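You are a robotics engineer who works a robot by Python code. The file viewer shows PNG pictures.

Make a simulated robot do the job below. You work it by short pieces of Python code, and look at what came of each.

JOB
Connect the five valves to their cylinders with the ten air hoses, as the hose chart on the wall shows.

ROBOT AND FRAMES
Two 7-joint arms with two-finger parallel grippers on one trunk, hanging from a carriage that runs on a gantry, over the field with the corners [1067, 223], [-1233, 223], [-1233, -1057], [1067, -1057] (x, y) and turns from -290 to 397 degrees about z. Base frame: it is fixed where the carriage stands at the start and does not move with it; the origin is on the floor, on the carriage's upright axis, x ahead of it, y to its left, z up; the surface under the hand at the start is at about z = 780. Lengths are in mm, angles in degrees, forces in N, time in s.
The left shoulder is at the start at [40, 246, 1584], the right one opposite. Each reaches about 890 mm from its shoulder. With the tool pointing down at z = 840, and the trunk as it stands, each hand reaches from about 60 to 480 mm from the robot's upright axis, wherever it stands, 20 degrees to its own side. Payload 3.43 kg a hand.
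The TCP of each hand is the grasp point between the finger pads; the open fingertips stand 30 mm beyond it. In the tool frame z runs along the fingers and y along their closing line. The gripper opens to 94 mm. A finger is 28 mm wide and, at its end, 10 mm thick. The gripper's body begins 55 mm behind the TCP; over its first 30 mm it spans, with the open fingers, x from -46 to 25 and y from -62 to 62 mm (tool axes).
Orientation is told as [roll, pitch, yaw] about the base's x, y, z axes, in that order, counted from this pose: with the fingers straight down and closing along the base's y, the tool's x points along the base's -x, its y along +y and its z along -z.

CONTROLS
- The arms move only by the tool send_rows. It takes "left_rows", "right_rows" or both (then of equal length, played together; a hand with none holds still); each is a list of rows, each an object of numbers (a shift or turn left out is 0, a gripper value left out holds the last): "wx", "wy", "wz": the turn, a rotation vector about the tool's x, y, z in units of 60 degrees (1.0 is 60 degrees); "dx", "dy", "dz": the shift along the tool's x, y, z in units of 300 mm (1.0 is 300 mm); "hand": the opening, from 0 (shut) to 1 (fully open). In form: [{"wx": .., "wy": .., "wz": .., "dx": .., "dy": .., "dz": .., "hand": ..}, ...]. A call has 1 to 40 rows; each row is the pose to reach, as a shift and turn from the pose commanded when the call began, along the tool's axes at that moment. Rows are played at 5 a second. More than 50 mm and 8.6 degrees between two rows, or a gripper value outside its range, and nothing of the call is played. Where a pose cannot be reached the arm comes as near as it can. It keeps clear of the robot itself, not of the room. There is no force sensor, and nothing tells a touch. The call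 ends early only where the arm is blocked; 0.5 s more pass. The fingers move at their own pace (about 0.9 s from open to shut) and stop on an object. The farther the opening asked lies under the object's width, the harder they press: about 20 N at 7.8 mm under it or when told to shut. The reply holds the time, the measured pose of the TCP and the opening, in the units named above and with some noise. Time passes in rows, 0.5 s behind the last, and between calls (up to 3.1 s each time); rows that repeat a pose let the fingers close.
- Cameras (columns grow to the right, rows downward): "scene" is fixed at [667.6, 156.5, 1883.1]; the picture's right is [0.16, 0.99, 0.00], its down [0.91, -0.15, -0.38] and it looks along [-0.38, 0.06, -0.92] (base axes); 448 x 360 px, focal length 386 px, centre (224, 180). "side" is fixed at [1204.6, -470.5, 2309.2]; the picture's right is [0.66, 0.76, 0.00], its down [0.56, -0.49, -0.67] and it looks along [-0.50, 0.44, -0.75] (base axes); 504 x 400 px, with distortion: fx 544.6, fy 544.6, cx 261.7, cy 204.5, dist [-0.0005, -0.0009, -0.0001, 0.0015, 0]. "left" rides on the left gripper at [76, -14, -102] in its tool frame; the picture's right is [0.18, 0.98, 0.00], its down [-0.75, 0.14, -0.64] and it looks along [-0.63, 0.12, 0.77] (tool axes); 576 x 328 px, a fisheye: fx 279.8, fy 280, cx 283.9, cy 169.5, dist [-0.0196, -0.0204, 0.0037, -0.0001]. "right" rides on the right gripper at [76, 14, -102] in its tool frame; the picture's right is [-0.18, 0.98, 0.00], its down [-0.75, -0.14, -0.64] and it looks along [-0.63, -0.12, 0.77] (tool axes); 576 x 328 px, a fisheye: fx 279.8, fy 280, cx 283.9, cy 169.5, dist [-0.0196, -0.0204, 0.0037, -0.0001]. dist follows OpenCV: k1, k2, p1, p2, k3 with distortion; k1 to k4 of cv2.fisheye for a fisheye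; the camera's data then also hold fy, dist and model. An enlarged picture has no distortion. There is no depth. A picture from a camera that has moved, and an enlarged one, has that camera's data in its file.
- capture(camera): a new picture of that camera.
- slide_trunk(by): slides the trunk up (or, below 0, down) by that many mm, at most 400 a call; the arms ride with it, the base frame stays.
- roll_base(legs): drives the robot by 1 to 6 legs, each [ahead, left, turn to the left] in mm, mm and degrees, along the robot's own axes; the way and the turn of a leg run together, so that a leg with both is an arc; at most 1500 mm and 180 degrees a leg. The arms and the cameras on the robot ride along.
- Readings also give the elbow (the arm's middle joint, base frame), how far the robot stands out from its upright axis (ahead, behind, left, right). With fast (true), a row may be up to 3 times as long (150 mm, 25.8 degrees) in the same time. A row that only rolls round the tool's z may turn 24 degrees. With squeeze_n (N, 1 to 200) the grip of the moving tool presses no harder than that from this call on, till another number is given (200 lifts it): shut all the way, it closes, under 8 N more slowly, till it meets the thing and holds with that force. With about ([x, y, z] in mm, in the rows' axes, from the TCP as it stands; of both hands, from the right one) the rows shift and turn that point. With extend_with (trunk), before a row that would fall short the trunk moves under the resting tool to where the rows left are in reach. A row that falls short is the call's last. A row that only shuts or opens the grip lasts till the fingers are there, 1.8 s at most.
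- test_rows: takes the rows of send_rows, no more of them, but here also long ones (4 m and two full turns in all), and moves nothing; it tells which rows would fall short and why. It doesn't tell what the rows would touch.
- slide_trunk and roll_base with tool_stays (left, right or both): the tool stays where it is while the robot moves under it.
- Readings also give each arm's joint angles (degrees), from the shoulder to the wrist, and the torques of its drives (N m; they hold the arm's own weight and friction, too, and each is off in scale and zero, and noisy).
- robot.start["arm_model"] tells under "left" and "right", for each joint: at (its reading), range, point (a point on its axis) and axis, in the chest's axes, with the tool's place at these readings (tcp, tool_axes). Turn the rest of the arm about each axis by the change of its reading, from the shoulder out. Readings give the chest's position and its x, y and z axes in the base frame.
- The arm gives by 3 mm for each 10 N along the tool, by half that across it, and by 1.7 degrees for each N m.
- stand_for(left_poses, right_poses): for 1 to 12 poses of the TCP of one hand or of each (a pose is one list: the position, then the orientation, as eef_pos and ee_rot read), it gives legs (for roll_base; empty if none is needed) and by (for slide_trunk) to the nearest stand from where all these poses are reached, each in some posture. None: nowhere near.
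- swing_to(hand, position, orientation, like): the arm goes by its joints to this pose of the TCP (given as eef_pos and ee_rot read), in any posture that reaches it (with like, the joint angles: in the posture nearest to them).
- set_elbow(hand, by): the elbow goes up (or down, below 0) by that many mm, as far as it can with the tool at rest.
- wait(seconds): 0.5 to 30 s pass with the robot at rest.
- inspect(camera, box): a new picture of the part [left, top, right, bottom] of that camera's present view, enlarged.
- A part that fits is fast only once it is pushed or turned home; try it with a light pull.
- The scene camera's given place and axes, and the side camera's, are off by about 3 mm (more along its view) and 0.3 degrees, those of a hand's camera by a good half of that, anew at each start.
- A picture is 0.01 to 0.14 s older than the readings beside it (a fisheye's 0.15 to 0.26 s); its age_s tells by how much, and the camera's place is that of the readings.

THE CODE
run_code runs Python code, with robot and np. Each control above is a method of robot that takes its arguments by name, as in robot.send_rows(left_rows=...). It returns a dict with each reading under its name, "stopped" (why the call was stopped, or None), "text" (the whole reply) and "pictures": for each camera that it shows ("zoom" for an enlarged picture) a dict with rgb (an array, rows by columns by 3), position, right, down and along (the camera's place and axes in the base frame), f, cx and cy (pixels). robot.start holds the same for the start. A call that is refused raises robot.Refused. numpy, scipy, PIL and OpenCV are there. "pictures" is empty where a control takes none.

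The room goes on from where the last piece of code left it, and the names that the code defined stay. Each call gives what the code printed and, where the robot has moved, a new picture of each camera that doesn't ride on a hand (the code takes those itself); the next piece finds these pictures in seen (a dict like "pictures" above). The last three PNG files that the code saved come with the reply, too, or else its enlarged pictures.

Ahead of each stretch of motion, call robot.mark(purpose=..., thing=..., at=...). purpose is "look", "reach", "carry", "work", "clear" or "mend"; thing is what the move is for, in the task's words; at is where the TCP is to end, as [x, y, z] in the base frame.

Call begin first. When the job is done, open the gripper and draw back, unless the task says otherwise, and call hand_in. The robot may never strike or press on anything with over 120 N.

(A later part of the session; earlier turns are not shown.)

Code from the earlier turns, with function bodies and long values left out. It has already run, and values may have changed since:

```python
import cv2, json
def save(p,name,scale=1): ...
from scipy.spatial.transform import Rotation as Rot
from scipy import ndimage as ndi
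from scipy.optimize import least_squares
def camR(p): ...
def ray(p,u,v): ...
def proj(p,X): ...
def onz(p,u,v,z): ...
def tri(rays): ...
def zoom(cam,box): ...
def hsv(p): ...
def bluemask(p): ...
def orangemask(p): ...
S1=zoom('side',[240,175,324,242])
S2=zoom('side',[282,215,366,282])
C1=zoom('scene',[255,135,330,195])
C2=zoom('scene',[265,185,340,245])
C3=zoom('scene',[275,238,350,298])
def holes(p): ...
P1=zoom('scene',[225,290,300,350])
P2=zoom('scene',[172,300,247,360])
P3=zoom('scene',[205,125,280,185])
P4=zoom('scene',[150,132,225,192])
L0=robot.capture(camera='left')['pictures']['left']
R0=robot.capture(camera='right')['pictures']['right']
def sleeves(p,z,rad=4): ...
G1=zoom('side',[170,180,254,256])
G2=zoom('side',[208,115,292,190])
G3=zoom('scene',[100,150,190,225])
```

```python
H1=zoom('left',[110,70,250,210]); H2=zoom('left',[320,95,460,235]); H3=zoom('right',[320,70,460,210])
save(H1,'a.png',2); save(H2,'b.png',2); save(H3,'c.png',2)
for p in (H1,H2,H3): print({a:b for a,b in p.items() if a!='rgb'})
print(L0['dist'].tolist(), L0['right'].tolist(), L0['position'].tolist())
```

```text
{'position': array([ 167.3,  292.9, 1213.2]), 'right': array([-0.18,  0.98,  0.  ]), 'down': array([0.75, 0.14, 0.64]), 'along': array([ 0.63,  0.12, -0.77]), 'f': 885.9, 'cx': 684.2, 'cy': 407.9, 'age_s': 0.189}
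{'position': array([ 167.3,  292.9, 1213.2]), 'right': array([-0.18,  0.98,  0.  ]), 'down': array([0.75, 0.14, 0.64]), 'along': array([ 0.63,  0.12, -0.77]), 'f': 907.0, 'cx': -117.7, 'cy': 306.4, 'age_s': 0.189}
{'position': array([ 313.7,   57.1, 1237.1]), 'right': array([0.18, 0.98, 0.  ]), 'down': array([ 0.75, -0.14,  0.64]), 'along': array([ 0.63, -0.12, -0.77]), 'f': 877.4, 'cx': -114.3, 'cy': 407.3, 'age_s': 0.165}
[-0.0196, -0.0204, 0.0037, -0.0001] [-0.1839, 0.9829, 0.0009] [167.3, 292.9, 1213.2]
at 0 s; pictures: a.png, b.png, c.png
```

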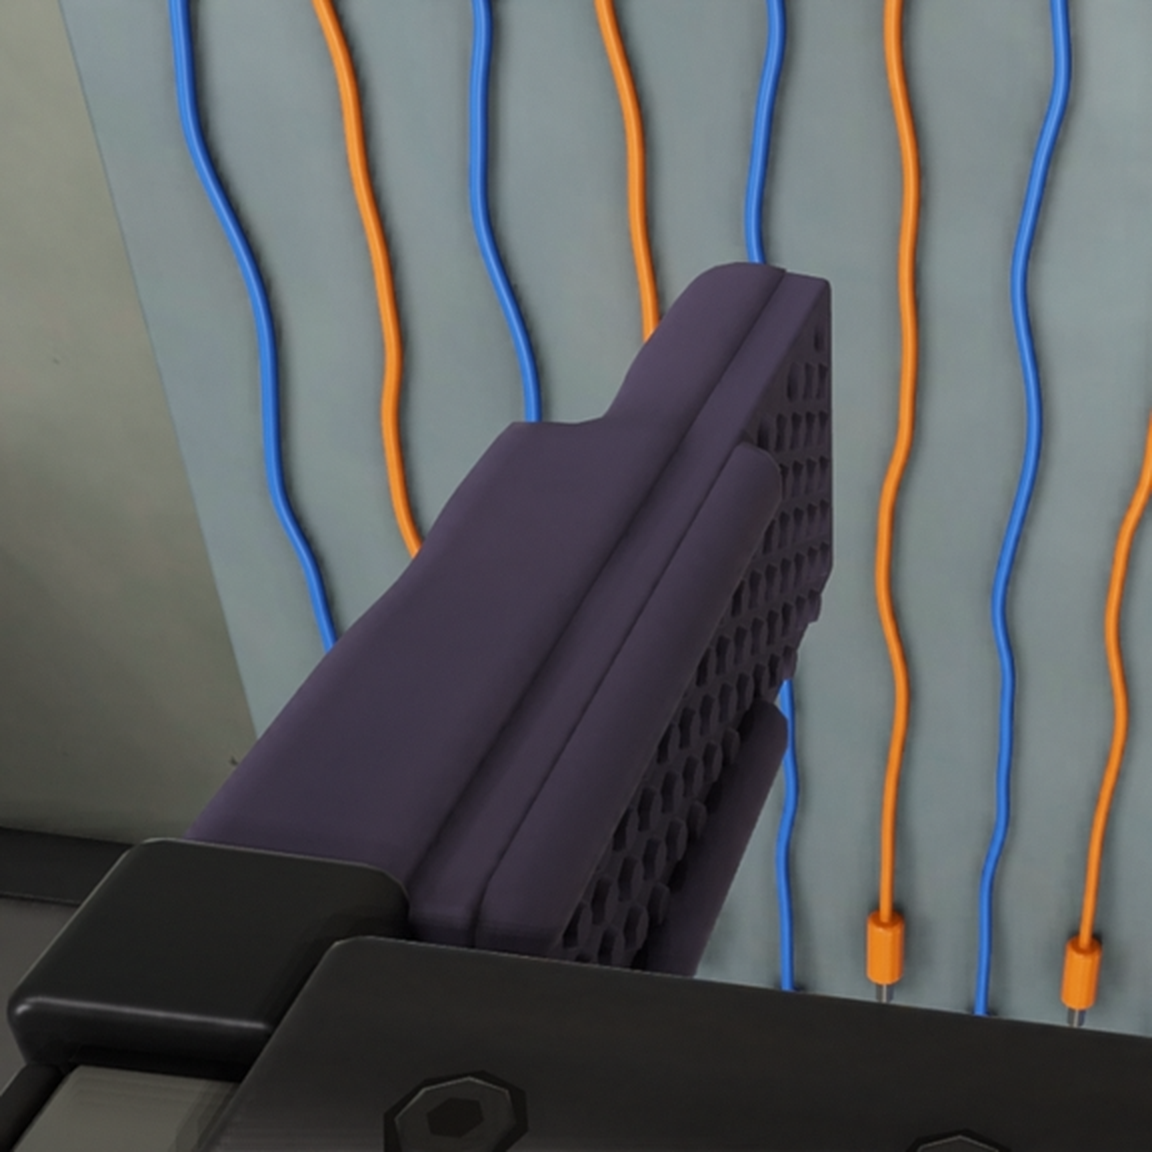

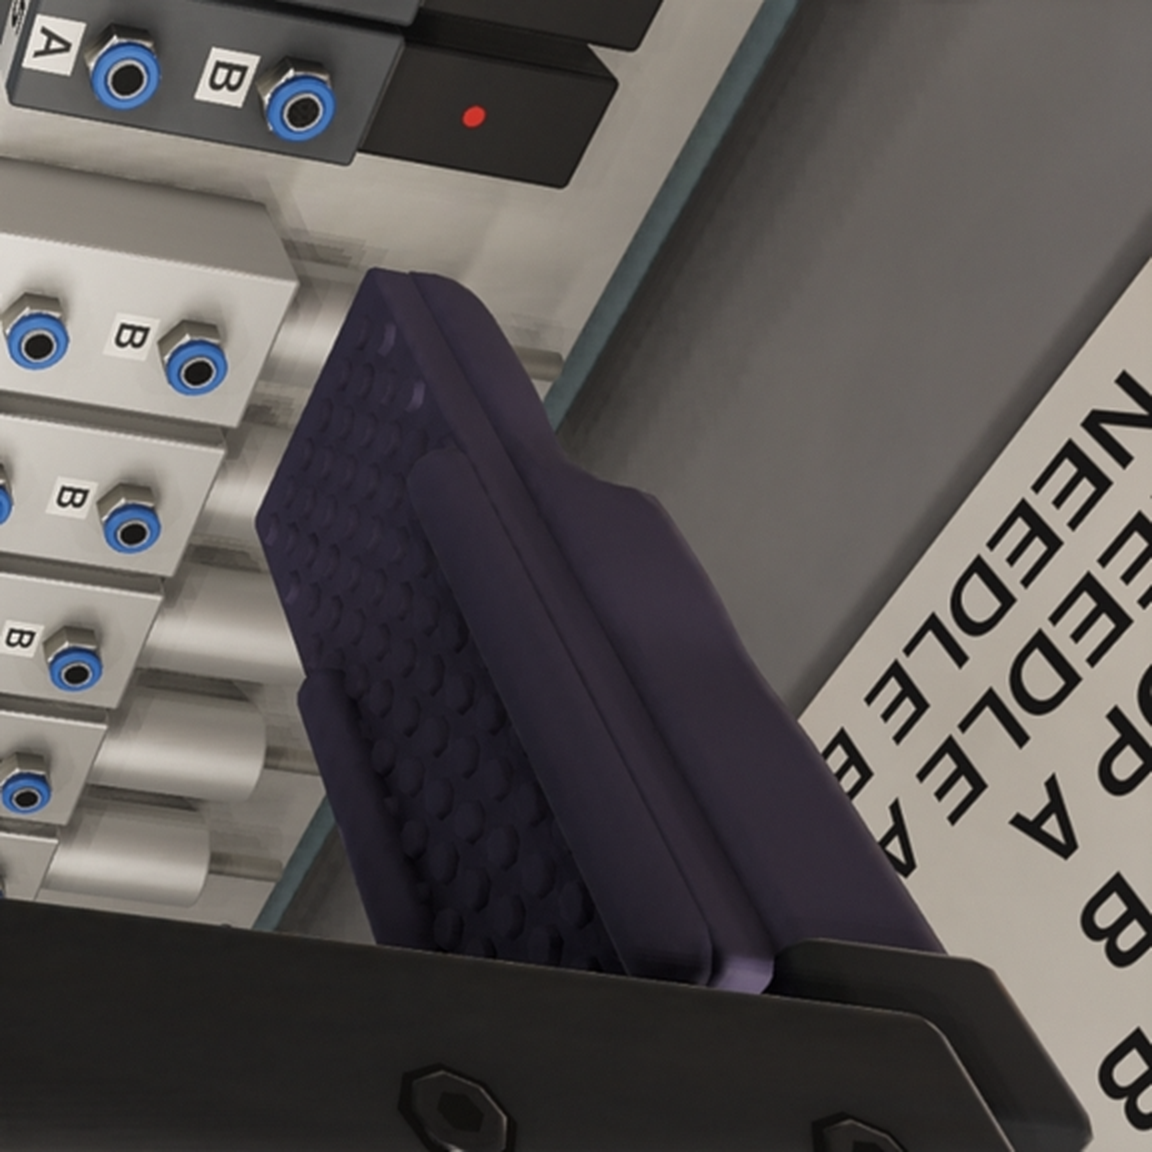

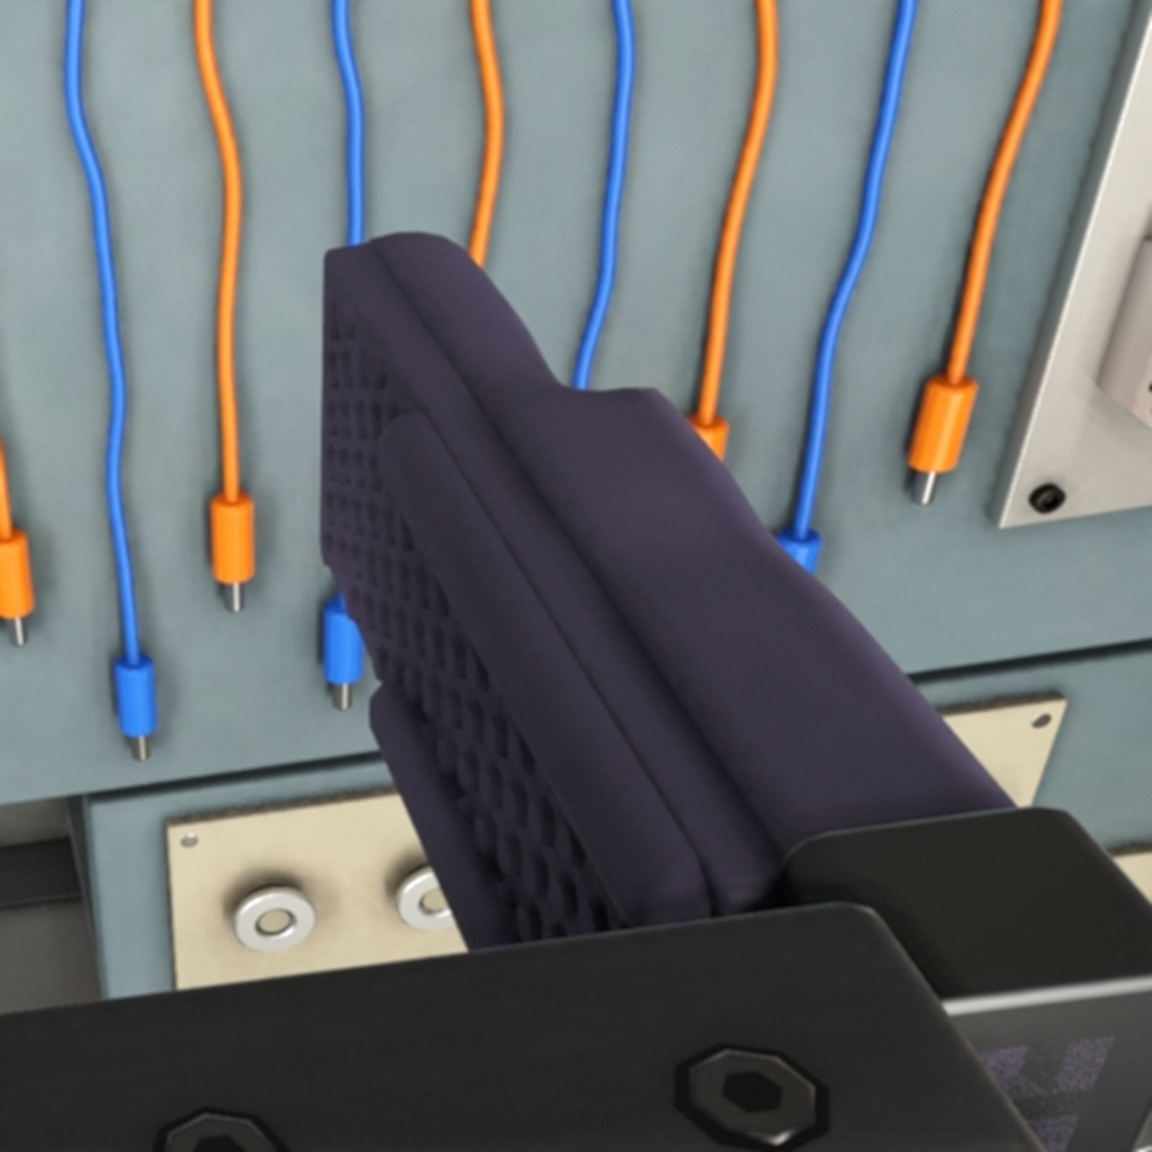

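```python
AM=robot.start['arm_model']
def fk(h,q,full=False):
    m=AM[h]; R=np.eye(3); t=np.zeros(3); pts=[]; axs=[]
    for i in range(7):
        p=np.array(m['point'][i]); a=np.array(m['axis'][i]); a=a/np.linalg.norm(a)
        pts.append(R@p+t); axs.append(R@a)
        Ri=Rot.from_rotvec(a*np.radians(q[i]-m['at'][i])).as_matrix()
        t=t+R@(p-Ri@p); R=R@Ri
    P=R@np.array(m['tcp'])+t; T=R@np.array(m['tool_axes']).T
    return (P,T,np.array(pts),np.array(axs)) if full else (P,T)
R0m=np.diag([-1.,1,-1])
def rpy2R(rpy): return Rot.from_euler('xyz',rpy,degrees=True).as_matrix()@R0m
def R2rpy(R): return Rot.from_matrix(R@R0m.T).as_euler('xyz',degrees=True)
def Rz(a): return Rot.from_euler('z',a,degrees=True).as_matrix()
def ik(h,P,T,chest,head,q0,w=0.02):
    Rc=Rz(head); Pl=Rc.T@(P-chest); Tl=Rc.T@T
    rg=np.array(AM[h]['range']); mid=rg.mean(1); half=(rg[:,1]-rg[:,0])/2
    def f(q):
        p,t=fk(h,q); return np.r_[p-Pl,300*Rot.from_matrix(t@Tl.T).as_rotvec(),w*100*((q-mid)/half)**3]
    s=least_squares(f,np.clip(q0,rg[:,0]+.1,rg[:,1]-.1),bounds=(rg[:,0],rg[:,1]),max_nfev=60)
    return s.x,np.linalg.norm(s.fun[:6])
def toolR(tip,side,th):
    # tip: plug tip direction, side: unit direction from plug axis to the gripper; camera on the hose side
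    tip=np.array(tip,float); side=np.array(side,float); c,s=np.cos(np.radians(th)),np.sin(np.radians(th))
    x=-c*tip-s*side; z=s*tip-c*side; return np.array([x,np.cross(z,x),z]).T
def azv(a): return np.array([np.cos(np.radians(a)),np.sin(np.radians(a)),0])
th=30
for cy,cz in ((-200,1350),(-120,1400),(-150,1300)):
  chest=np.array([374,cy,cz]); print(chest)
  for h,sg,xp,xs in (('left',-1,120,(172,308)),('right',1,620,(376,576))):
    q=np.array(AM[h]['at']); q[6]=90*sg*(1 if h=='left' else 1)
    for y in (47,344):
        best=None
        for j7 in (-90,90):
            q0=q.copy(); q0[6]=j7
            r=ik(h,np.array([xp,y,810.]),toolR([sg,0,0],[0,0,1],th),chest,90,q0)
            if best is None or r[1]<best[1]: best=r
        q=best[0]; print(h,'pick',y,q.round(0),round(best[1],1),(Rz(90)@fk(h,q,1)[2][3]+chest).round(0))
    for x in xs:
        for toe in (0,15):
            qq,e=ik(h,np.array([x,420,875.]),toolR([0,0,-1],azv(-90+sg*toe),th),chest,90,q)
            print(h,'ins',x,toe,qq.round(0),round(e,1),(Rz(90)@fk(h,qq,1)[2][3]+chest).round(0))
```

```text
[ 374 -200 1350]
left pick 47 [   5.   42.  -68.  112.   32. -105.  125.] 0.0 [ -75. -125. 1079.]
left pick 344 [ 30.   8. -43.  56.  39. -92.  84.] 0.0 [ 100.   28. 1068.]
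left ins 172 0 [  5. -12.   6.  83.   2. -27. 165.] 0.0 [ 198. -102. 1022.]
left ins 172 15 [  7. -12.  18.  82. -23. -32. 163.] 0.0 [ 190.  -88. 1023.]
left ins 308 0 [  8. -15. -14.  75.  22. -22. 168.] 0.0 [ 224.  -87. 1032.]
left ins 308 15 [  6. -14.  -5.  78.  -1. -27. 165.] 0.0 [ 210.  -93. 1027.]
right pick 47 [   6.   41.  -69.  112.   32. -106.  126.] 0.0 [ 819. -121. 1076.]
right pick 344 [ 30.   8. -44.  55.  39. -92.  85.] 0.0 [ 644.   30. 1069.]
right ins 376 0 [ 12. -19. -21.  66.  30. -19. 171.] 0.0 [ 502.  -68. 1045.]
right ins 376 15 [  9. -16. -14.  72.   8. -24. 166.] 0.0 [ 522.  -80. 1034.]
right ins 576 0 [  5. -12.   6.  83.   2. -27. 165.] 0.0 [ 550. -102. 1022.]
right ins 576 15 [  7. -12.  18.  82. -23. -32. 163.] 0.0 [ 558.  -88. 1023.]
[ 374 -120 1400]
left pick 47 [  5.  42. -84. 108.  42. -98. 130.] 0.0 [ -78.  -53. 1130.]
left pick 344 [ 19.  13. -47.  66.  40. -91.  90.] 0.0 [  72.   49. 1090.]
left ins 172 0 [ -8. -11.   5.  88.  -0. -20. 168.] 0.0 [ 193.  -94. 1066.]
left ins 172 15 [ -5. -11.  16.  86. -24. -24. 165.] 0.0 [ 183.  -79. 1064.]
left ins 308 0 [ -5. -14. -17.  80.  22. -15. 169.] 0.0 [ 217.  -76. 1072.]
left ins 308 15 [ -6. -12.  -8.  83.  -1. -20. 165.] 0.0 [ 201.  -82. 1068.]
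right pick 47 [  6.  42. -85. 108.  42. -99. 131.] 0.0 [ 821.  -49. 1127.]
right pick 344 [ 19.  13. -48.  66.  40. -91.  90.] 0.0 [ 673.   51. 1090.]
right ins 376 0 [ -1. -17. -24.  72.  30. -12. 171.] 0.0 [ 509.  -54. 1080.]
right ins 376 15 [ -3. -14. -17.  77.   9. -17. 166.] 0.0 [ 531.  -68. 1072.]
right ins 576 0 [ -8. -11.   5.  88.  -0. -20. 168.] 0.0 [ 555.  -94. 1066.]
right ins 576 15 [ -5. -11.  16.  86. -24. -24. 165.] 0.0 [ 565.  -79. 1064.]
[ 374 -150 1300]
left pick 47 [   6.   49.  -75.  126.   28. -111.  136.] 0.0 [-108.  -77. 1057.]
left pick 344 [  23.   20.  -45.   82.   24. -106.  101.] 0.0 [  31.   39. 1010.]
left ins 172 0 [ -5. -10.   0. 101.   5. -36. 168.] 0.0 [ 187. -107.  965.]
left ins 172 15 [ -2. -12.  15.  99. -25. -39. 171.] 0.0 [190. -90. 966.]
left ins 308 0 [ -0. -11. -23.  92.  30. -31. 166.] 0.0 [203. -83. 969.]
left ins 308 15 [ -3. -11. -12.  96.   3. -36. 166.] 0.0 [199. -95. 968.]
right pick 47 [   7.   48.  -75.  126.   27. -112.  137.] 0.0 [ 851.  -74. 1052.]
right pick 344 [  24.   20.  -46.   82.   24. -106.  102.] 0.0 [ 713.   42. 1010.]
right ins 376 0 [  4. -13. -32.  85.  39. -29. 168.] 0.0 [525. -60. 977.]
right ins 376 15 [  0. -12. -22.  91.  14. -33. 166.] 0.0 [537. -80. 971.]
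right ins 576 0 [ -5. -10.   0. 101.   5. -36. 168.] 0.0 [ 561. -107.  965.]
right ins 576 15 [ -2. -12.  15.  99. -25. -39. 171.] 0.0 [558. -90. 966.]
at 0 s; pictures: none, as the robot has not moved
```

```python
def ikmargin(h,P,T,chest,head,seeds):
    Rc=Rz(head); Pl=Rc.T@(P-chest); Tl=Rc.T@T
    rg=np.array(AM[h]['range'])
    def f(q):
        p,t=fk(h,q); m=np.minimum(q-rg[:,0],rg[:,1]-q)
        return np.r_[p-Pl,300*Rot.from_matrix(t@Tl.T).as_rotvec(),2*np.exp(-m/15)]
    best=None
    for q0 in seeds:
        s=least_squares(f,np.clip(q0,rg[:,0]+.1,rg[:,1]-.1),bounds=(rg[:,0],rg[:,1]),max_nfev=50)
        if best is None or s.cost<best.cost: best=s
    q=best.x; return q,np.linalg.norm(best.fun[:6]),np.minimum(q-rg[:,0],rg[:,1]-q).min()
import time
t0=time.time()
h='right';sg=1
for cy,cz in ((-200,1350),(-120,1400),(-150,1300)):
  chest=np.array([374,cy,cz]); print(chest)
  for th in (30,45):
    for y in (47,311):
        q,e,m=ikmargin(h,np.array([620,y,810.]),toolR([sg,0,0],[0,0,1],th),chest,90,[np.array([10,20,-50,90,30,-90,100.])])
        print(' th',th,'pick',y,q.round(0),round(e,1),round(m))
    for x in (376,576):
        for toe in (0,25):
            q,e,m=ikmargin(h,np.array([x,420,875.]),toolR([0,0,-1],azv(-90+sg*toe),th),chest,90,[np.array([10,0,-20,80,20,-30,150.])])
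            print(' th',th,'ins',x,toe,q.round(0),round(e,1),round(m))
print(time.time()-t0)
```

```text
[ 374 -200 1350]
 th 30 pick 47 [  -3.   38.  -55.  113.    9. -105.  138.] 0.0 10
 th 30 pick 311 [ 25.  14. -45.  68.  27. -97.  98.] 0.0 18
 th 30 ins 376 0 [ 11. -21. -17.  66.  28. -17. 167.] 0.0 2
 th 30 ins 376 25 [  9. -16.  -5.  73.  -7. -27. 162.] 0.0 7
 th 30 ins 576 0 [  5. -15.   9.  83.   1. -27. 162.] 0.0 8
 th 30 ins 576 25 [ 12. -13.  28.  77. -38. -37. 159.] 0.0 10
 th 45 pick 47 [   6.   35.  -66.  105.    0. -115.  152.] 7.3 0
 th 45 pick 311 [  33.   13.  -61.   59.   19. -102.  114.] 0.0 13
 th 45 ins 376 0 [ 16. -21. -19.  66.  34. -37. 166.] 0.0 2
 th 45 ins 376 25 [ 14. -16.  -9.  73.   2. -46. 161.] 0.0 7
 th 45 ins 576 0 [ 10. -14.   6.  84.  11. -46. 159.] 0.0 9
 th 45 ins 576 25 [ 15. -13.  23.  80. -27. -54. 157.] 0.0 10
[ 374 -120 1400]
 th 30 pick 47 [  2.  42. -79. 109.  30. -98. 138.] 0.0 17
 th 30 pick 311 [ 15.  18. -49.  76.  26. -94. 106.] 0.0 21
 th 30 ins 376 0 [ -2. -20. -19.  72.  27. -10. 166.] 0.0 3
 th 30 ins 376 25 [ -3. -14.  -9.  78.  -7. -21. 161.] 0.0 9
 th 30 ins 576 0 [ -7. -15.   9.  88.  -3. -20. 163.] 0.0 8
 th 30 ins 576 25 [  0. -13.  27.  82. -41. -29. 160.] 0.0 10
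 th 45 pick 47 [  11.   36.  -88.  101.   19. -112.  152.] 0.0 3
 th 45 pick 311 [  24.   18.  -64.   67.   16. -101.  125.] 0.0 14
 th 45 ins 376 0 [  3. -19. -23.  74.  35. -32. 165.] 0.0 4
 th 45 ins 376 25 [  1. -15. -13.  80.   3. -41. 160.] 0.0 8
 th 45 ins 576 0 [ -4. -14.   6.  91.   7. -40. 161.] 0.0 9
 th 45 ins 576 25 [  2. -13.  22.  87. -32. -48. 159.] 0.0 10
[ 374 -150 1300]
 th 30 pick 47 [  -7.   44.  -57.  126.    7. -111.  145.] 0.0 4
 th 30 pick 311 [  16.   20.  -38.   90.    1. -107.  119.] 0.0 8
 th 30 ins 376 0 [  3. -17. -28.  85.  37. -27. 164.] 0.0 6
 th 30 ins 376 25 [ -1. -15. -11.  92.  -5. -36. 163.] 0.0 8
 th 30 ins 576 0 [ -5. -14.   4. 101.   3. -35. 163.] 0.0 9
 th 30 ins 576 25 [  6. -18.  30.  95. -47. -45. 166.] 0.0 5
 th 45 pick 47 [   1.   44.  -66.  119.    0. -115.  156.] 37.9 0
 th 45 pick 311 [  26.   22.  -54.   83.    1. -114.  129.] 0.0 1
 th 45 ins 376 0 [ 10. -15. -31.  84.  46. -48. 162.] 0.0 8
 th 45 ins 376 25 [  5. -15. -16.  91.   7. -55. 160.] 0.0 8
 th 45 ins 576 0 [  1. -12.  -0. 101.  16. -55. 158.] 0.0 11
 th 45 ins 576 25 [  8. -18.  26.  97. -36. -64. 163.] 0.0 5
2.605020523071289
at 0 s; pictures: none, as the robot has not moved
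```

```python
def toolR(tip,side,th):
    # tip: plug tip direction, side: unit direction from the plug axis to the gripper; camera on the tip side
    tip=np.array(tip,float); side=np.array(side,float); c,s=np.cos(np.radians(th)),np.sin(np.radians(th))
    x=c*tip+s*side; z=s*tip-c*side; return np.array([x,np.cross(z,x),z]).T
h='right';sg=1
for cy,cz in ((-200,1400),(-120,1430),(-160,1400),(-160,1440)):
  chest=np.array([372,cy,cz]); print(chest)
  for th in (40,):
    for x,y in ((620,47),(575,80),(620,179),(620,311),(575,344)):
        q,e,m=ikmargin(h,np.array([x,y,810.]),toolR([sg,0,0],[0,0,1],th),chest,90,[np.array([10,20,-50,90,30,-90,-60.])])
        print(' th',th,'pick',x,y,q.round(0),round(e,1),round(m))
    for x,toe in ((376,20),(576,20),(376,65),(576,65)):
            q,e,m=ikmargin(h,np.array([x,425,880.]),toolR([0,0,-1],azv(-90+sg*toe),th),chest,90,[np.array([10,10,-20,80,20,-30,0.])])
            print(' th',th,'ins',x,toe,q.round(0),round(e,1),round(m))
print('plate corner',onz(C1,76/2,59/2,786), 'valve1 front', onz(C1,187/2,158/2,831))
W=zoom('side',[330,230,414,297]); save(W,'a.png',2)
print('body',onz(G3,185/2,522/2,1134.6+105),onz(G3,665/2,455/2,1134.6+105),onz(G3,215/2,560/2,1134.6+55),onz(G3,683/2,487/2,1134.6+55))
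```

```text
[ 372 -200 1400]
 th 40 pick 620 47 [   4.   33.  -64.   98.    0. -106.  -29.] 0.0 9
 th 40 pick 575 80 [   9.   26.  -65.   92.    0. -108.  -30.] 0.0 7
 th 40 pick 620 179 [  15.   24.  -56.   81.    0. -102.  -42.] 0.0 13
 th 40 pick 620 311 [ 34.  10. -51.  47. -29. -90. -26.] 0.0 25
 th 40 pick 575 344 [ 40.  -1. -54.  30.  -5. -85. -46.] 0.0 22
 th 40 ins 376 20 [ 28.   8. -53.  63.   2. -33.  37.] 0.0 31
 th 40 ins 576 20 [ 17.  22. -26.  72. -17. -25.  29.] 0.0 45
 th 40 ins 376 65 [ 47.  10. -61.  39. -38.   6.  25.] 0.0 33
 th 40 ins 576 65 [ 50.  28. -68.  39. -42.  25.  25.] 0.0 37
[ 372 -120 1430]
 th 40 pick 620 47 [   2.   36.  -73.   98.    0. -103.  -18.] 0.0 12
 th 40 pick 575 80 [   5.   28.  -72.   93.    0. -106.  -20.] 0.0 9
 th 40 pick 620 179 [   9.   28.  -62.   86.    0. -100.  -33.] 0.0 15
 th 40 pick 620 311 [ 21.  13. -62.  59.  41. -92. -79.] 0.0 23
 th 40 pick 575 344 [ 29.   8. -55.  50. -22. -91. -26.] 0.0 24
 th 40 ins 376 20 [ 15.  10. -51.  74.  11. -33.  27.] 0.0 33
 th 40 ins 576 20 [  6.  28. -32.  83.  -9. -24.  32.] 0.0 51
 th 40 ins 376 65 [ 32.  17. -53.  60. -35.  -5.  22.] 0.0 40
 th 40 ins 576 65 [ 32.  36. -52.  60. -42.  13.  20.] 0.0 42
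[ 372 -160 1400]
 th 40 pick 620 47 [   2.   36.  -68.  102.    0. -106.  -24.] 0.0 9
 th 40 pick 575 80 [   6.   28.  -68.   96.    0. -109.  -26.] 0.0 6
 th 40 pick 620 179 [  11.   27.  -58.   88.    0. -104.  -38.] 0.0 11
 th 40 pick 620 311 [ 26.  12. -60.  58.  37. -95. -80.] 0.0 20
 th 40 pick 575 344 [ 34.   6. -52.  47. -21. -92. -30.] 0.0 23
 th 40 ins 376 20 [ 21.  10. -51.  72.   6. -36.  31.] 0.0 33
 th 40 ins 576 20 [ 11.  26. -29.  81. -15. -27.  33.] 0.0 49
 th 40 ins 376 65 [ 39.  16. -56.  56. -38.  -3.  26.] 0.0 39
 th 40 ins 576 65 [ 39.  34. -54.  55. -45.  14.  22.] 0.0 39
[ 372 -160 1440]
 th 40 pick 620 47 [   3.   33.  -70.   93.    0. -101.  -23.] 0.0 14
 th 40 pick 575 80 [   7.   25.  -69.   87.    0. -103.  -25.] 0.0 12
 th 40 pick 620 179 [ 12.  24. -60.  78.   1. -98. -37.] 0.0 17
 th 40 pick 620 311 [ 29.  11. -55.  49. -21. -87. -28.] 0.0 28
 th 40 pick 575 344 [ 35.  -0. -56.  31.  -5. -83. -42.] 0.0 23
 th 40 ins 376 20 [ 25.   9. -58.  63.   8. -30.  38.] 0.0 32
 th 40 ins 576 20 [ 13.  25. -32.  73. -11. -21.  31.] 0.0 48
 th 40 ins 376 65 [ 41.  12. -63.  45. -32.   5.  26.] 0.0 35
 th 40 ins 576 65 [ 41.  29. -59.  42. -43.  20.  18.] 0.0 40
plate corner [102.39 368.74 786.  ] valve1 front [158.13 382.49 831.  ]
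body [ 422.01    6.39 1239.6 ] [ 422.95   94.55 1239.6 ] [ 411.77    0.12 1189.6 ] [ 411.21   92.56 1189.6 ]
at 0 s; pictures: a.png
```

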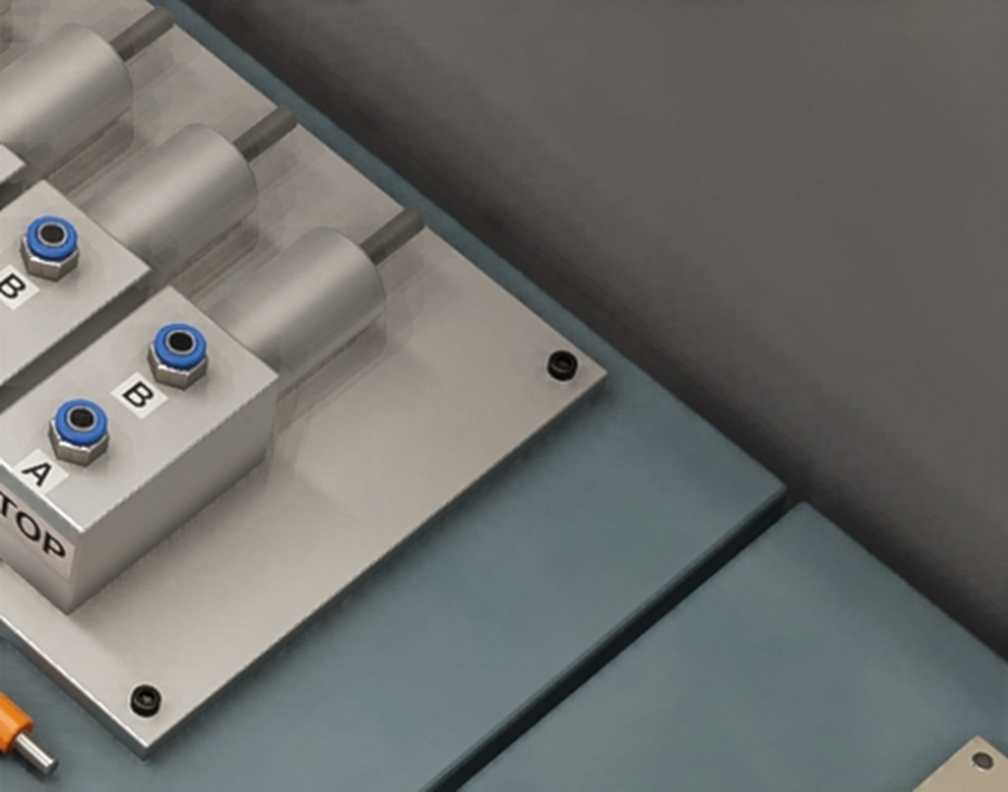

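```python
print('table corner',onz(W,785/2,488/2,780))
for i in range(3):
    r=robot.capture(camera='left'); p=r['pictures']['left']; print(r.keys(),p['position'].tolist(),p['along'].tolist())
print(r['text'])
A1=zoom('left',[290,0,420,130]); A2=zoom('left',[270,100,390,220]); A3=zoom('right',[440,0,570,130])
save(A1,'a.png',1.5);save(A2,'b.png',1.5);save(A3,'c.png',1.5)
for p in (A1,A2,A3):
    print(p['f'],p['position'])
    for x,y,a in holes(p): print('  ',round(x,1),round(y,1),a,onz(p,x,y,843))
```

```text
table corner [699.37 570.64 780.  ]
dict_keys(['stopped', 'text', 'taken', 'pictures']) [167.3, 292.9, 1213.2] [0.631, 0.1187, -0.7667]
dict_keys(['stopped', 'text', 'taken', 'pictures']) [167.3, 292.9, 1213.2] [0.631, 0.1187, -0.7667]
dict_keys(['stopped', 'text', 'taken', 'pictures']) [167.3, 292.9, 1213.2] [0.631, 0.1187, -0.7667]
taken
889.3 [ 167.3  292.9 1213.2]
   296.8 68.9 633 [176.93 399.17 843.  ]
   405.0 95.0 619 [177.03 438.86 843.  ]
   259.8 180.0 526 [210.59 399.08 843.  ]
   361.6 202.9 498 [210.69 438.79 843.  ]
   227.5 277.6 437 [244.27 399.02 843.  ]
   323.4 297.9 415 [244.4  438.69 843.  ]
   198.8 363.8 369 [277.92 398.95 843.  ]
   289.6 381.8 352 [278.08 438.61 843.  ]
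   173.4 440.5 316 [311.54 398.87 843.  ]
   259.5 456.7 301 [311.74 438.56 843.  ]
1250.6 [ 167.3  292.9 1213.2]
   251.6 150.5 466 [378.77 398.67 843.  ]
   361.6 168.8 441 [378.91 438.32 843.  ]
   214.0 263.9 383 [428.15 398.58 843.  ]
   316.9 279.6 373 [428.19 438.15 843.  ]
   181.0 362.9 312 [477.53 398.44 843.  ]
   277.6 376.9 309 [477.66 437.97 843.  ]
   152.1 450.1 269 [526.89 398.33 843.  ]
   243.2 462.6 259 [527.07 437.87 843.  ]
290.4 [ 313.7   57.1 1237.1]
   489.6 33.0 306 [206.79 435.47 843.  ]
   418.3 55.8 290 [206.89 395.6  843.  ]
   444.2 127.3 226 [240.61 435.55 843.  ]
   381.0 145.8 215 [240.73 395.69 843.  ]
   407.0 204.5 171 [274.49 435.53 843.  ]
at 0 s; pictures: a.png, b.png, c.png
```

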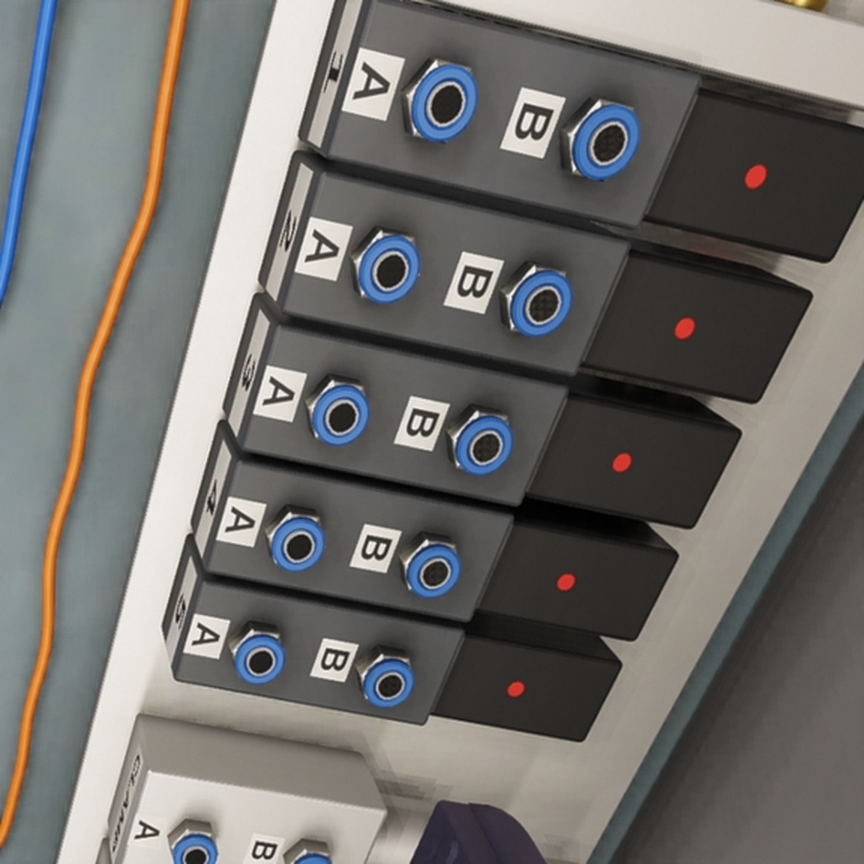

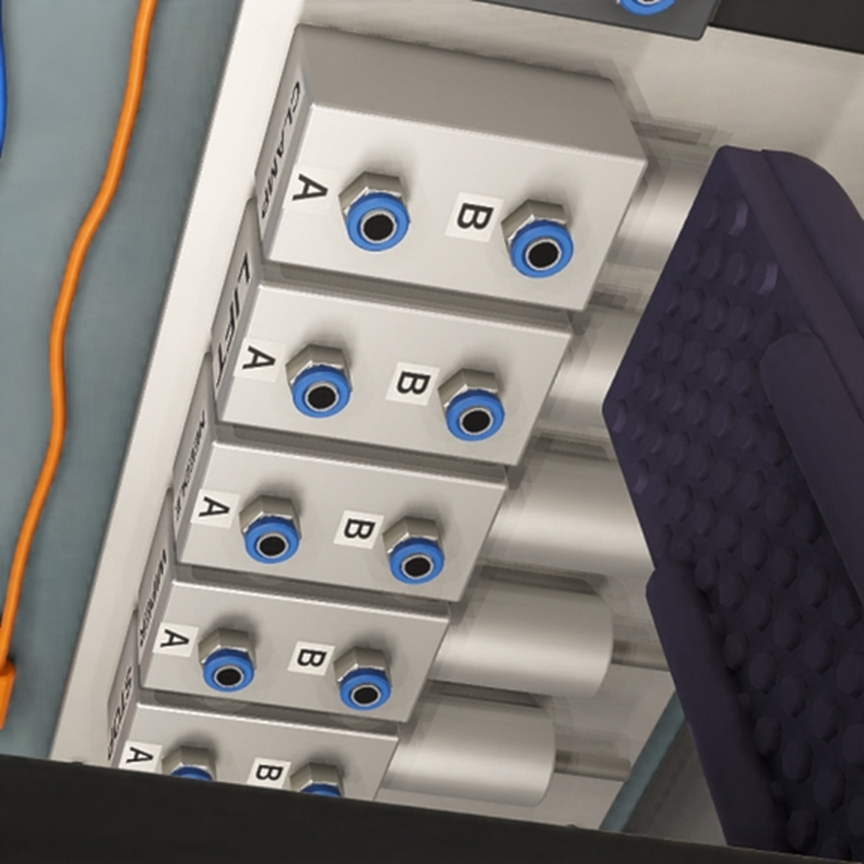

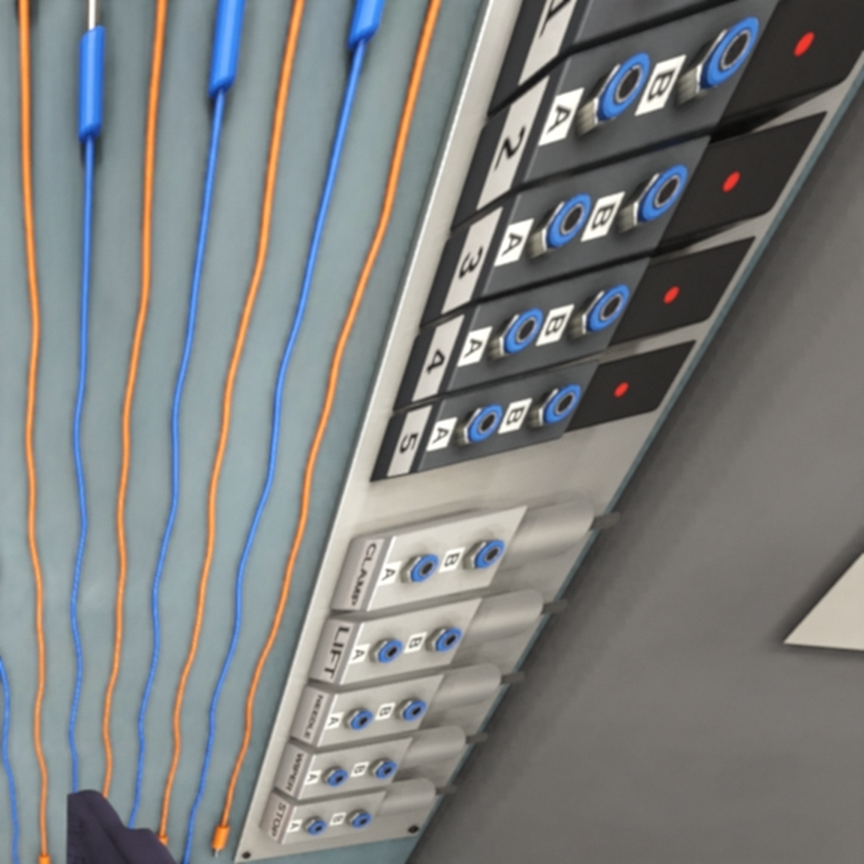

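```python
START=dict(S1=S1,S2=S2,C1=C1,C2=C2,C3=C3,A1=A1,A2=A2,A3=A3,L0=L0,R0=R0,H1=H1,H2=H2,H3=H3)
START['H4']=zoom('right',[110,95,250,235])
START['RC']=zoom('right',[465,0,530,125])
robot.mark(purpose='reach',thing='the air hoses',at=[65,113,956])
r=robot.roll_base(legs=[[186,-393,89.8]]); print(r['text'])
r=robot.slide_trunk(by=-154); print(r['text'])
ST=r
```

```text
clock: 4.2
left_eef_pos: [63.2, 110.1, 1108.8]
left_ee_rot: [-0.1, 0.0, 90.3]
left_width: 94.2
left_joint angles: [-31.2, -2.6, 8.4, 129.5, 14.6, -98.5, -22.9]
left_joint torques: [-0.02, 0.39, 1.15, 9.58, -0.03, -0.22, 0.05]
left_elbow: [136.7, -244.6, 1280.1]
right_eef_pos: [327.1, 256.2, 1134.1]
right_ee_rot: [0.0, 0.0, 90.3]
right_width: 93.9
right_joint angles: [9.0, -6.8, -39.7, 94.2, 2.1, -105.4, 38.2]
right_joint torques: [10.41, -8.85, 0.42, 9.12, -0.03, 0.04, -0.04]
right_elbow: [557.2, -16.7, 1256.5]
trunk travel left (down, up): [-737.0, 44.0]
robot x, y, heading: [370.5, -133.1, 90.3]
stands out: [444.0, 177.0, 369.0, 310.0]
chest position: [372.5, -132.2, 1584.2]
chest axes: [[-0.0054, 1.0, 0.0002], [-1.0, -0.0054, -0.0001], [-0.0001, -0.0002, 1.0]]
cut short: leg 1
clock: 6.6
left_eef_pos: [62.9, 108.7, 955.7]
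left_ee_rot: [-0.1, 0.0, 90.3]
left_width: 94.2
left_joint angles: [-31.3, -2.6, 8.3, 129.5, 14.7, -98.5, -23.1]
left_joint torques: [0.56, -0.5, 1.52, 9.49, 0.02, -0.01, -0.03]
left_elbow: [136.0, -241.7, 1125.3]
right_eef_pos: [326.8, 257.3, 980.7]
right_ee_rot: [0.0, 0.0, 90.3]
right_width: 93.9
right_joint angles: [9.0, -6.7, -39.8, 94.3, 2.5, -105.5, 37.9]
right_joint torques: [9.74, -8.14, 0.41, 8.51, 0.0, 0.08, -0.05]
right_elbow: [559.2, -16.7, 1104.1]
trunk travel left (down, up): [-583.0, 198.0]
robot x, y, heading: [370.6, -133.2, 90.3]
stands out: [444.0, 178.0, 369.0, 310.0]
chest position: [370.7, -133.4, 1429.8]
chest axes: [[-0.0052, 1.0, 0.0], [-1.0, -0.0052, 0.0], [0.0, 0.0, 1.0]]
at 7 s; pictures: scene, side, 035_zoom.png, 036_zoom.png
```

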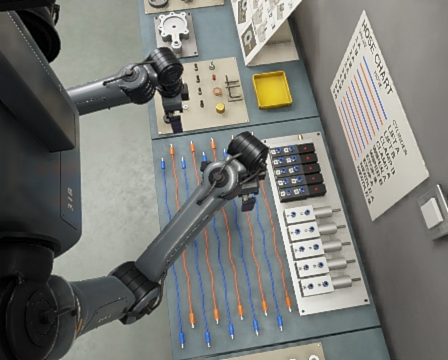

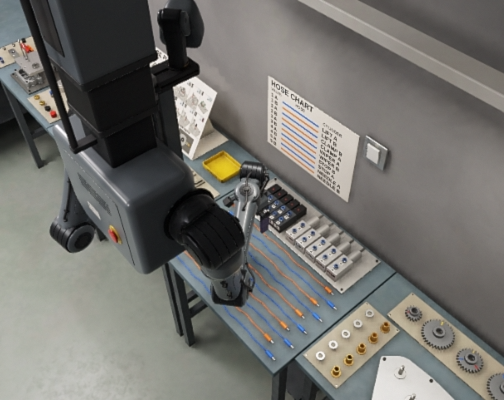

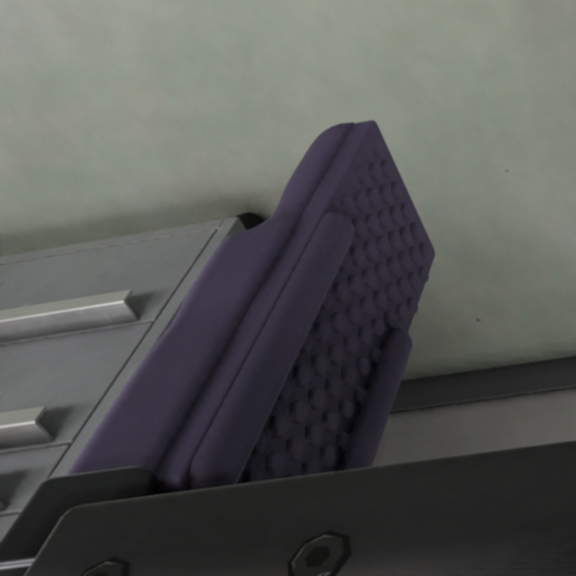

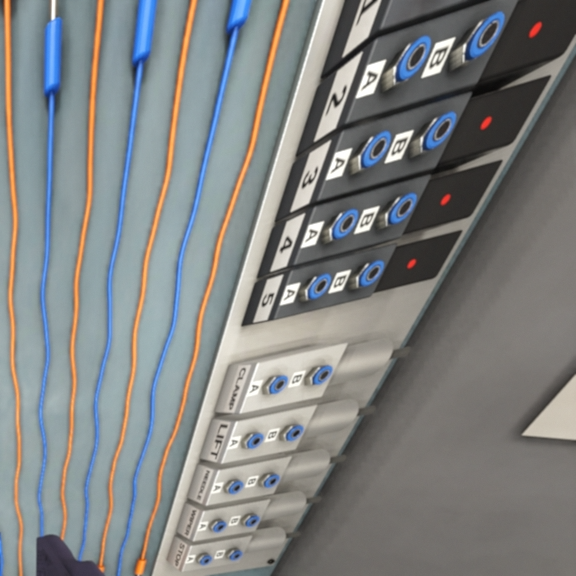

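```python
NAMES=['1','2','3','4','5','CLAMP','LIFT','NEEDLE','WIPER','STOP']
GX=[0,34,68,102,136,204,254,304,354,404]
PG={n+s:np.array([x,0 if s=='A' else 40,0.]) for n,x in zip(NAMES,GX) for s in 'AB'}
G0=np.array([174.,399.5,841.,0.])   # origin of port 1A, yaw
def port(n,G=None):
    G=G0 if G is None else G
    return Rz(G[3])@PG[n]+G[:3]
def holes2(p,minarea=10):
    rgb=p['rgb'].astype(float); m=bluemask(p); m=ndi.binary_closing(m,iterations=2); f=ndi.binary_fill_holes(m)&~m
    lab,n=ndi.label(f); out=[]; g=rgb[...,0]
    for i,sl in enumerate(ndi.find_objects(lab),1):
        mm=lab==i
        if mm.sum()<minarea*2: continue
        v=g[mm]; lo=np.percentile(v,15); hi=np.percentile(v,90)
        if hi-lo<25: continue
        w=np.clip((lo+0.7*(hi-lo)-g)/(0.4*(hi-lo)),0,1)*mm
        l2,n2=ndi.label(w>0.5)
        if n2==0: continue
        cy,cx=ndi.center_of_mass(mm); k=l2[int(round(cy)),int(round(cx))]
        if k==0: continue
        w=w*ndi.binary_dilation(l2==k,iterations=1)
        y,x=ndi.center_of_mass(w)
        if np.hypot(x-cx,y-cy)>0.25*np.sqrt(mm.sum()): continue
        out.append((x,y,w.sum()))
    return out
def match(p,tol=9):
    out={}
    for x,y,a in holes2(p):
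        X=onz(p,x,y,G0[2]); d={n:np.linalg.norm(port(n)-X) for n in PG}; n=min(d,key=d.get)
        if d[n]<tol: out[n]=(x,y,a)
    return out
def boxfor(cam,pts,pad=8,minsz=96):
    p=robot.capture(camera=cam)['pictures'][cam]
    uv=np.array([proj(p,X) for X in pts]); lo=uv.min(0)-pad; hi=uv.max(0)+pad; c=(lo+hi)/2; s=max((hi-lo).max(),minsz)/2
    Hh,Ww=p['rgb'].shape[:2]
    c=np.clip(c,[s,min(s,Hh/2)],[Ww-s,max(Hh-s,Hh/2)])
    return [max(0,c[0]-s),max(0,c[1]-s),min(Ww,c[0]+s),min(Hh,c[1]+s)]
def look(cam,pts,pad=8,minsz=96): return zoom(cam,boxfor(cam,pts,pad,minsz))
OBS=[]  # (camera, pose id, picture meta, tool R, matches)
def addobs(cam,pid,p,st=None):
    m=match(p); meta={k:v for k,v in p.items() if k!='rgb'}
    T=None if st is None else rpy2R(st[cam+'_ee_rot'])
    OBS.append((cam,pid,meta,T,m)); return m
for k in ('S1','S2'): addobs('side','side',START[k])
for k in ('C1','C2','C3'): addobs('scene','scene',START[k])
for k in ('A1','A2'): addobs('left','l0',START[k],robot.start)
addobs('right','r0',START['A3'],robot.start)
B1=look('right',[port(n) for n in ('1A','1B','5A','5B')]); B2=look('right',[port(n) for n in ('CLAMPA','CLAMPB','STOPA','STOPB')])
B3=look('left',[port(n) for n in ('1A','1B','5A','5B')]); B4=look('left',[port(n) for n in ('CLAMPA','CLAMPB','STOPA','STOPB')])
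for c,pid,p in (('right','r1',B1),('right','r1',B2),('left','l1',B3),('left','l1',B4)): print(c,addobs(c,pid,p,ST).keys())
save(np.hstack([B1['rgb'],B2['rgb']]) if B1['rgb'].shape==B2['rgb'].shape else B1,'a.png'); save(B3,'b.png'); save(B4,'c.png')
for o in OBS: print(o[0],len(o[4]))
for n,(x,y,a) in match(C2).items(): print(n,2*np.sqrt(a/np.pi)*np.linalg.norm(port(n)-C2['position'])/C2['f'])
```

```text
right dict_keys(['3A', '4A', '5A'])
right dict_keys(['CLAMPA', 'LIFTA'])
left dict_keys([])
left dict_keys([])
side 14
side 10
scene 10
scene 6
scene 6
left 10
left 8
right 5
right 3
right 2
left 0
left 0
5B 6.560050474588683
5A 6.5743020460534085
CLAMPB 6.731439125751109
CLAMPA 6.727658744811858
LIFTB 6.8642208866890755
LIFTA 6.864318381433452
at 7 s; pictures: a.png, b.png, c.png
```

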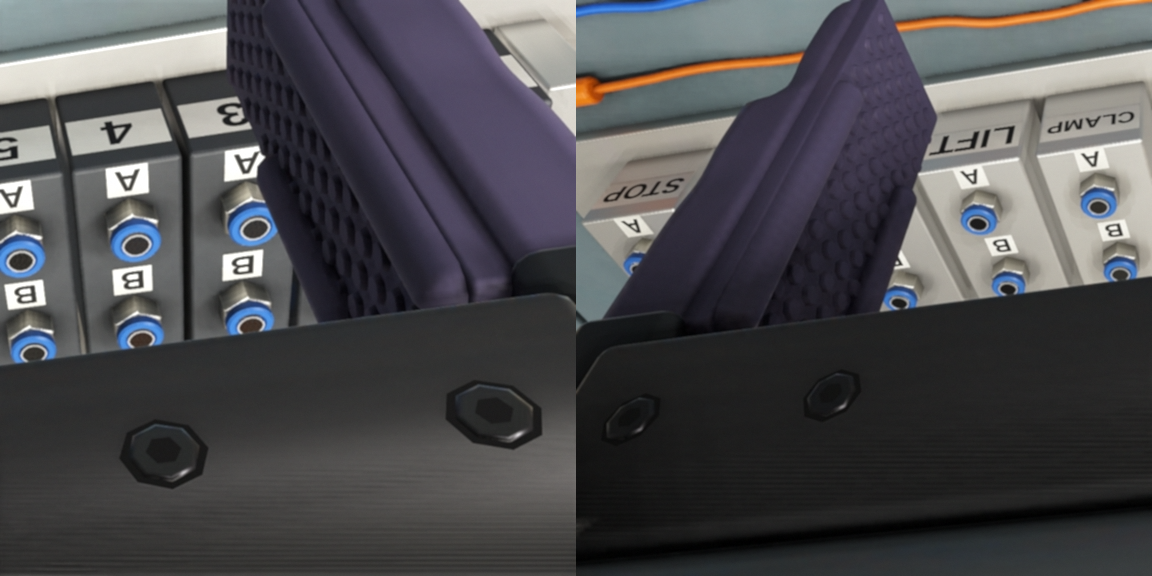

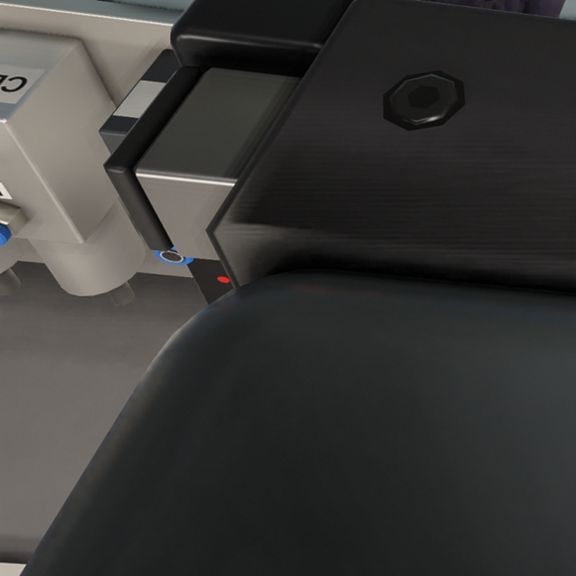

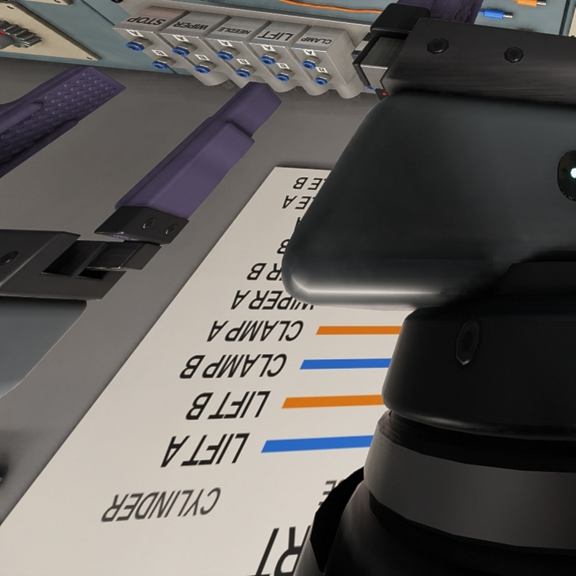

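```python
def corrected(meta,dp,dr):
    q=dict(meta); R=Rot.from_rotvec(np.radians(dr)).as_matrix()@camR(meta)
    q['position']=np.array(meta['position'])+dp; q['right'],q['down'],q['along']=R.T; return q
CAMS=['scene','side','left','right']
def ba(verbose=True):
    pids=sorted({o[1] for o in OBS if o[3] is not None and o[4]})
    def unpack(x): return x[:4],{c:x[4+6*i:10+6*i] for i,c in enumerate(CAMS)},{p:x[28+6*i:34+6*i] for i,p in enumerate(pids)}
    def f(x):
        G,ce,pe=unpack(x); res=[]
        for cam,pid,meta,T,m in OBS:
            if not m: continue
            if T is None: q=corrected(meta,ce[cam][:3],ce[cam][3:])
            else: q=corrected(meta,T@ce[cam][:3]+pe[pid][:3],T@ce[cam][3:]+pe[pid][3:])
            for n,(u,v,a) in m.items(): res+=list((proj(q,port(n,G))-[u,v])/0.3)
        for c in CAMS:
            s=1 if c in('scene','side') else 0.55
            res+=list(ce[c]/np.array([2.5,2.5,2.5,.2,.2,.2])/s)
        for p in pids: res+=list(pe[p]/np.array([.6,.6,.6,.05,.05,.05]))
        return np.array(res)
    x0=np.zeros(28+6*len(pids)); x0[:4]=G0
    s=least_squares(f,x0,loss='soft_l1',f_scale=2); G,ce,pe=unpack(s.x)
    if verbose:
        print('G',G,'sd',np.sqrt(np.diag(np.linalg.inv(s.jac.T@s.jac)))[:4],'rms',np.sqrt(np.mean(s.fun**2)))
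        for c in CAMS: print(c,ce[c])
    return G,ce,pe
G,CE,PE=ba()
def totool(p,st,h):
    T=rpy2R(st[h+'_ee_rot']); P=np.array(st[h+'_eef_pos']); q=dict(p)
    q['position']=T.T@(p['position']-P)
    for k in('right','down','along'): q[k]=T.T@p[k]
    return q
for h,k,y,pts in (('left','H1',-47.1,[(415,140.5),(415.5,285.5)]),('left','H2',47.1,[(186,134),(128,261)]),('right','H3',46.95,[(163,126.5),(161,278)]),('right','H4',-46.95,[(373,121),(435,254)])):
    q=totool(START[k],robot.start,h); print(h,q['position'],q['along'].round(4).tolist())
    for u,v in pts:
        o,d=ray(q,u,v); print('   on y',o+d*(y-o[1])/d[1],' on z',o+d*(30-o[2])/d[2])
for a,b,c in (((196,303),(205,363),(178,180)),((380,486),(388,548),(357,361))):
    print([onz(P1,u/2,v/2,786) for u,v in (c,a,b)])
```

```text
G [176.2  399.5  840.9   -0.02] sd [0.76 0.68 1.   0.08] rms 0.3248453428388094
scene [ 1.42 -0.5  -1.11 -0.12 -0.11  0.05]
side [ 1.22 -0.26  0.14  0.01 -0.1  -0.03]
left [ 1.27 -0.49 -0.82  0.02 -0.11 -0.08]
right [-1.74  0.76  0.51 -0.15 -0.14  0.17]
left [  75.6  -14.6 -103.2] [-0.631, 0.1187, 0.7667]
   on y [  8.45 -47.1   37.23]  on z [ 11.91 -45.43  30.  ]
   on y [-19.64 -47.1   36.67]  on z [-15.1  -45.55  30.  ]
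left [  75.6  -14.6 -103.2] [-0.631, 0.1187, 0.7667]
   on y [13.17 47.1  26.95]  on z [11.7  48.55 30.  ]
   on y [-13.11  47.1   27.15]  on z [-15.05  48.45  30.  ]
right [  75.98   14.8  -102.37] [-0.6319, -0.1173, 0.7661]
   on y [15.48 46.95 28.52]  on z [14.8  47.31 30.  ]
   on y [-11.77  46.95  28.13]  on z [-13.03  47.41  30.  ]
right [  75.98   14.8  -102.37] [-0.6319, -0.1173, 0.7661]
   on y [ 15.71 -46.95  27.51]  on z [ 14.55 -48.14  30.  ]
   on y [-11.39 -46.95  28.06]  on z [-12.69 -47.87  30.  ]
[array([590.28, 212.62, 786.  ]), array([616.93, 212.03, 786.  ]), array([629.75, 211.8 , 786.  ])]
[array([634.72, 245.49, 786.  ]), array([661.16, 245.61, 786.  ]), array([673.97, 244.93, 786.  ])]
at 7 s; pictures: none, as the robot has not moved
```

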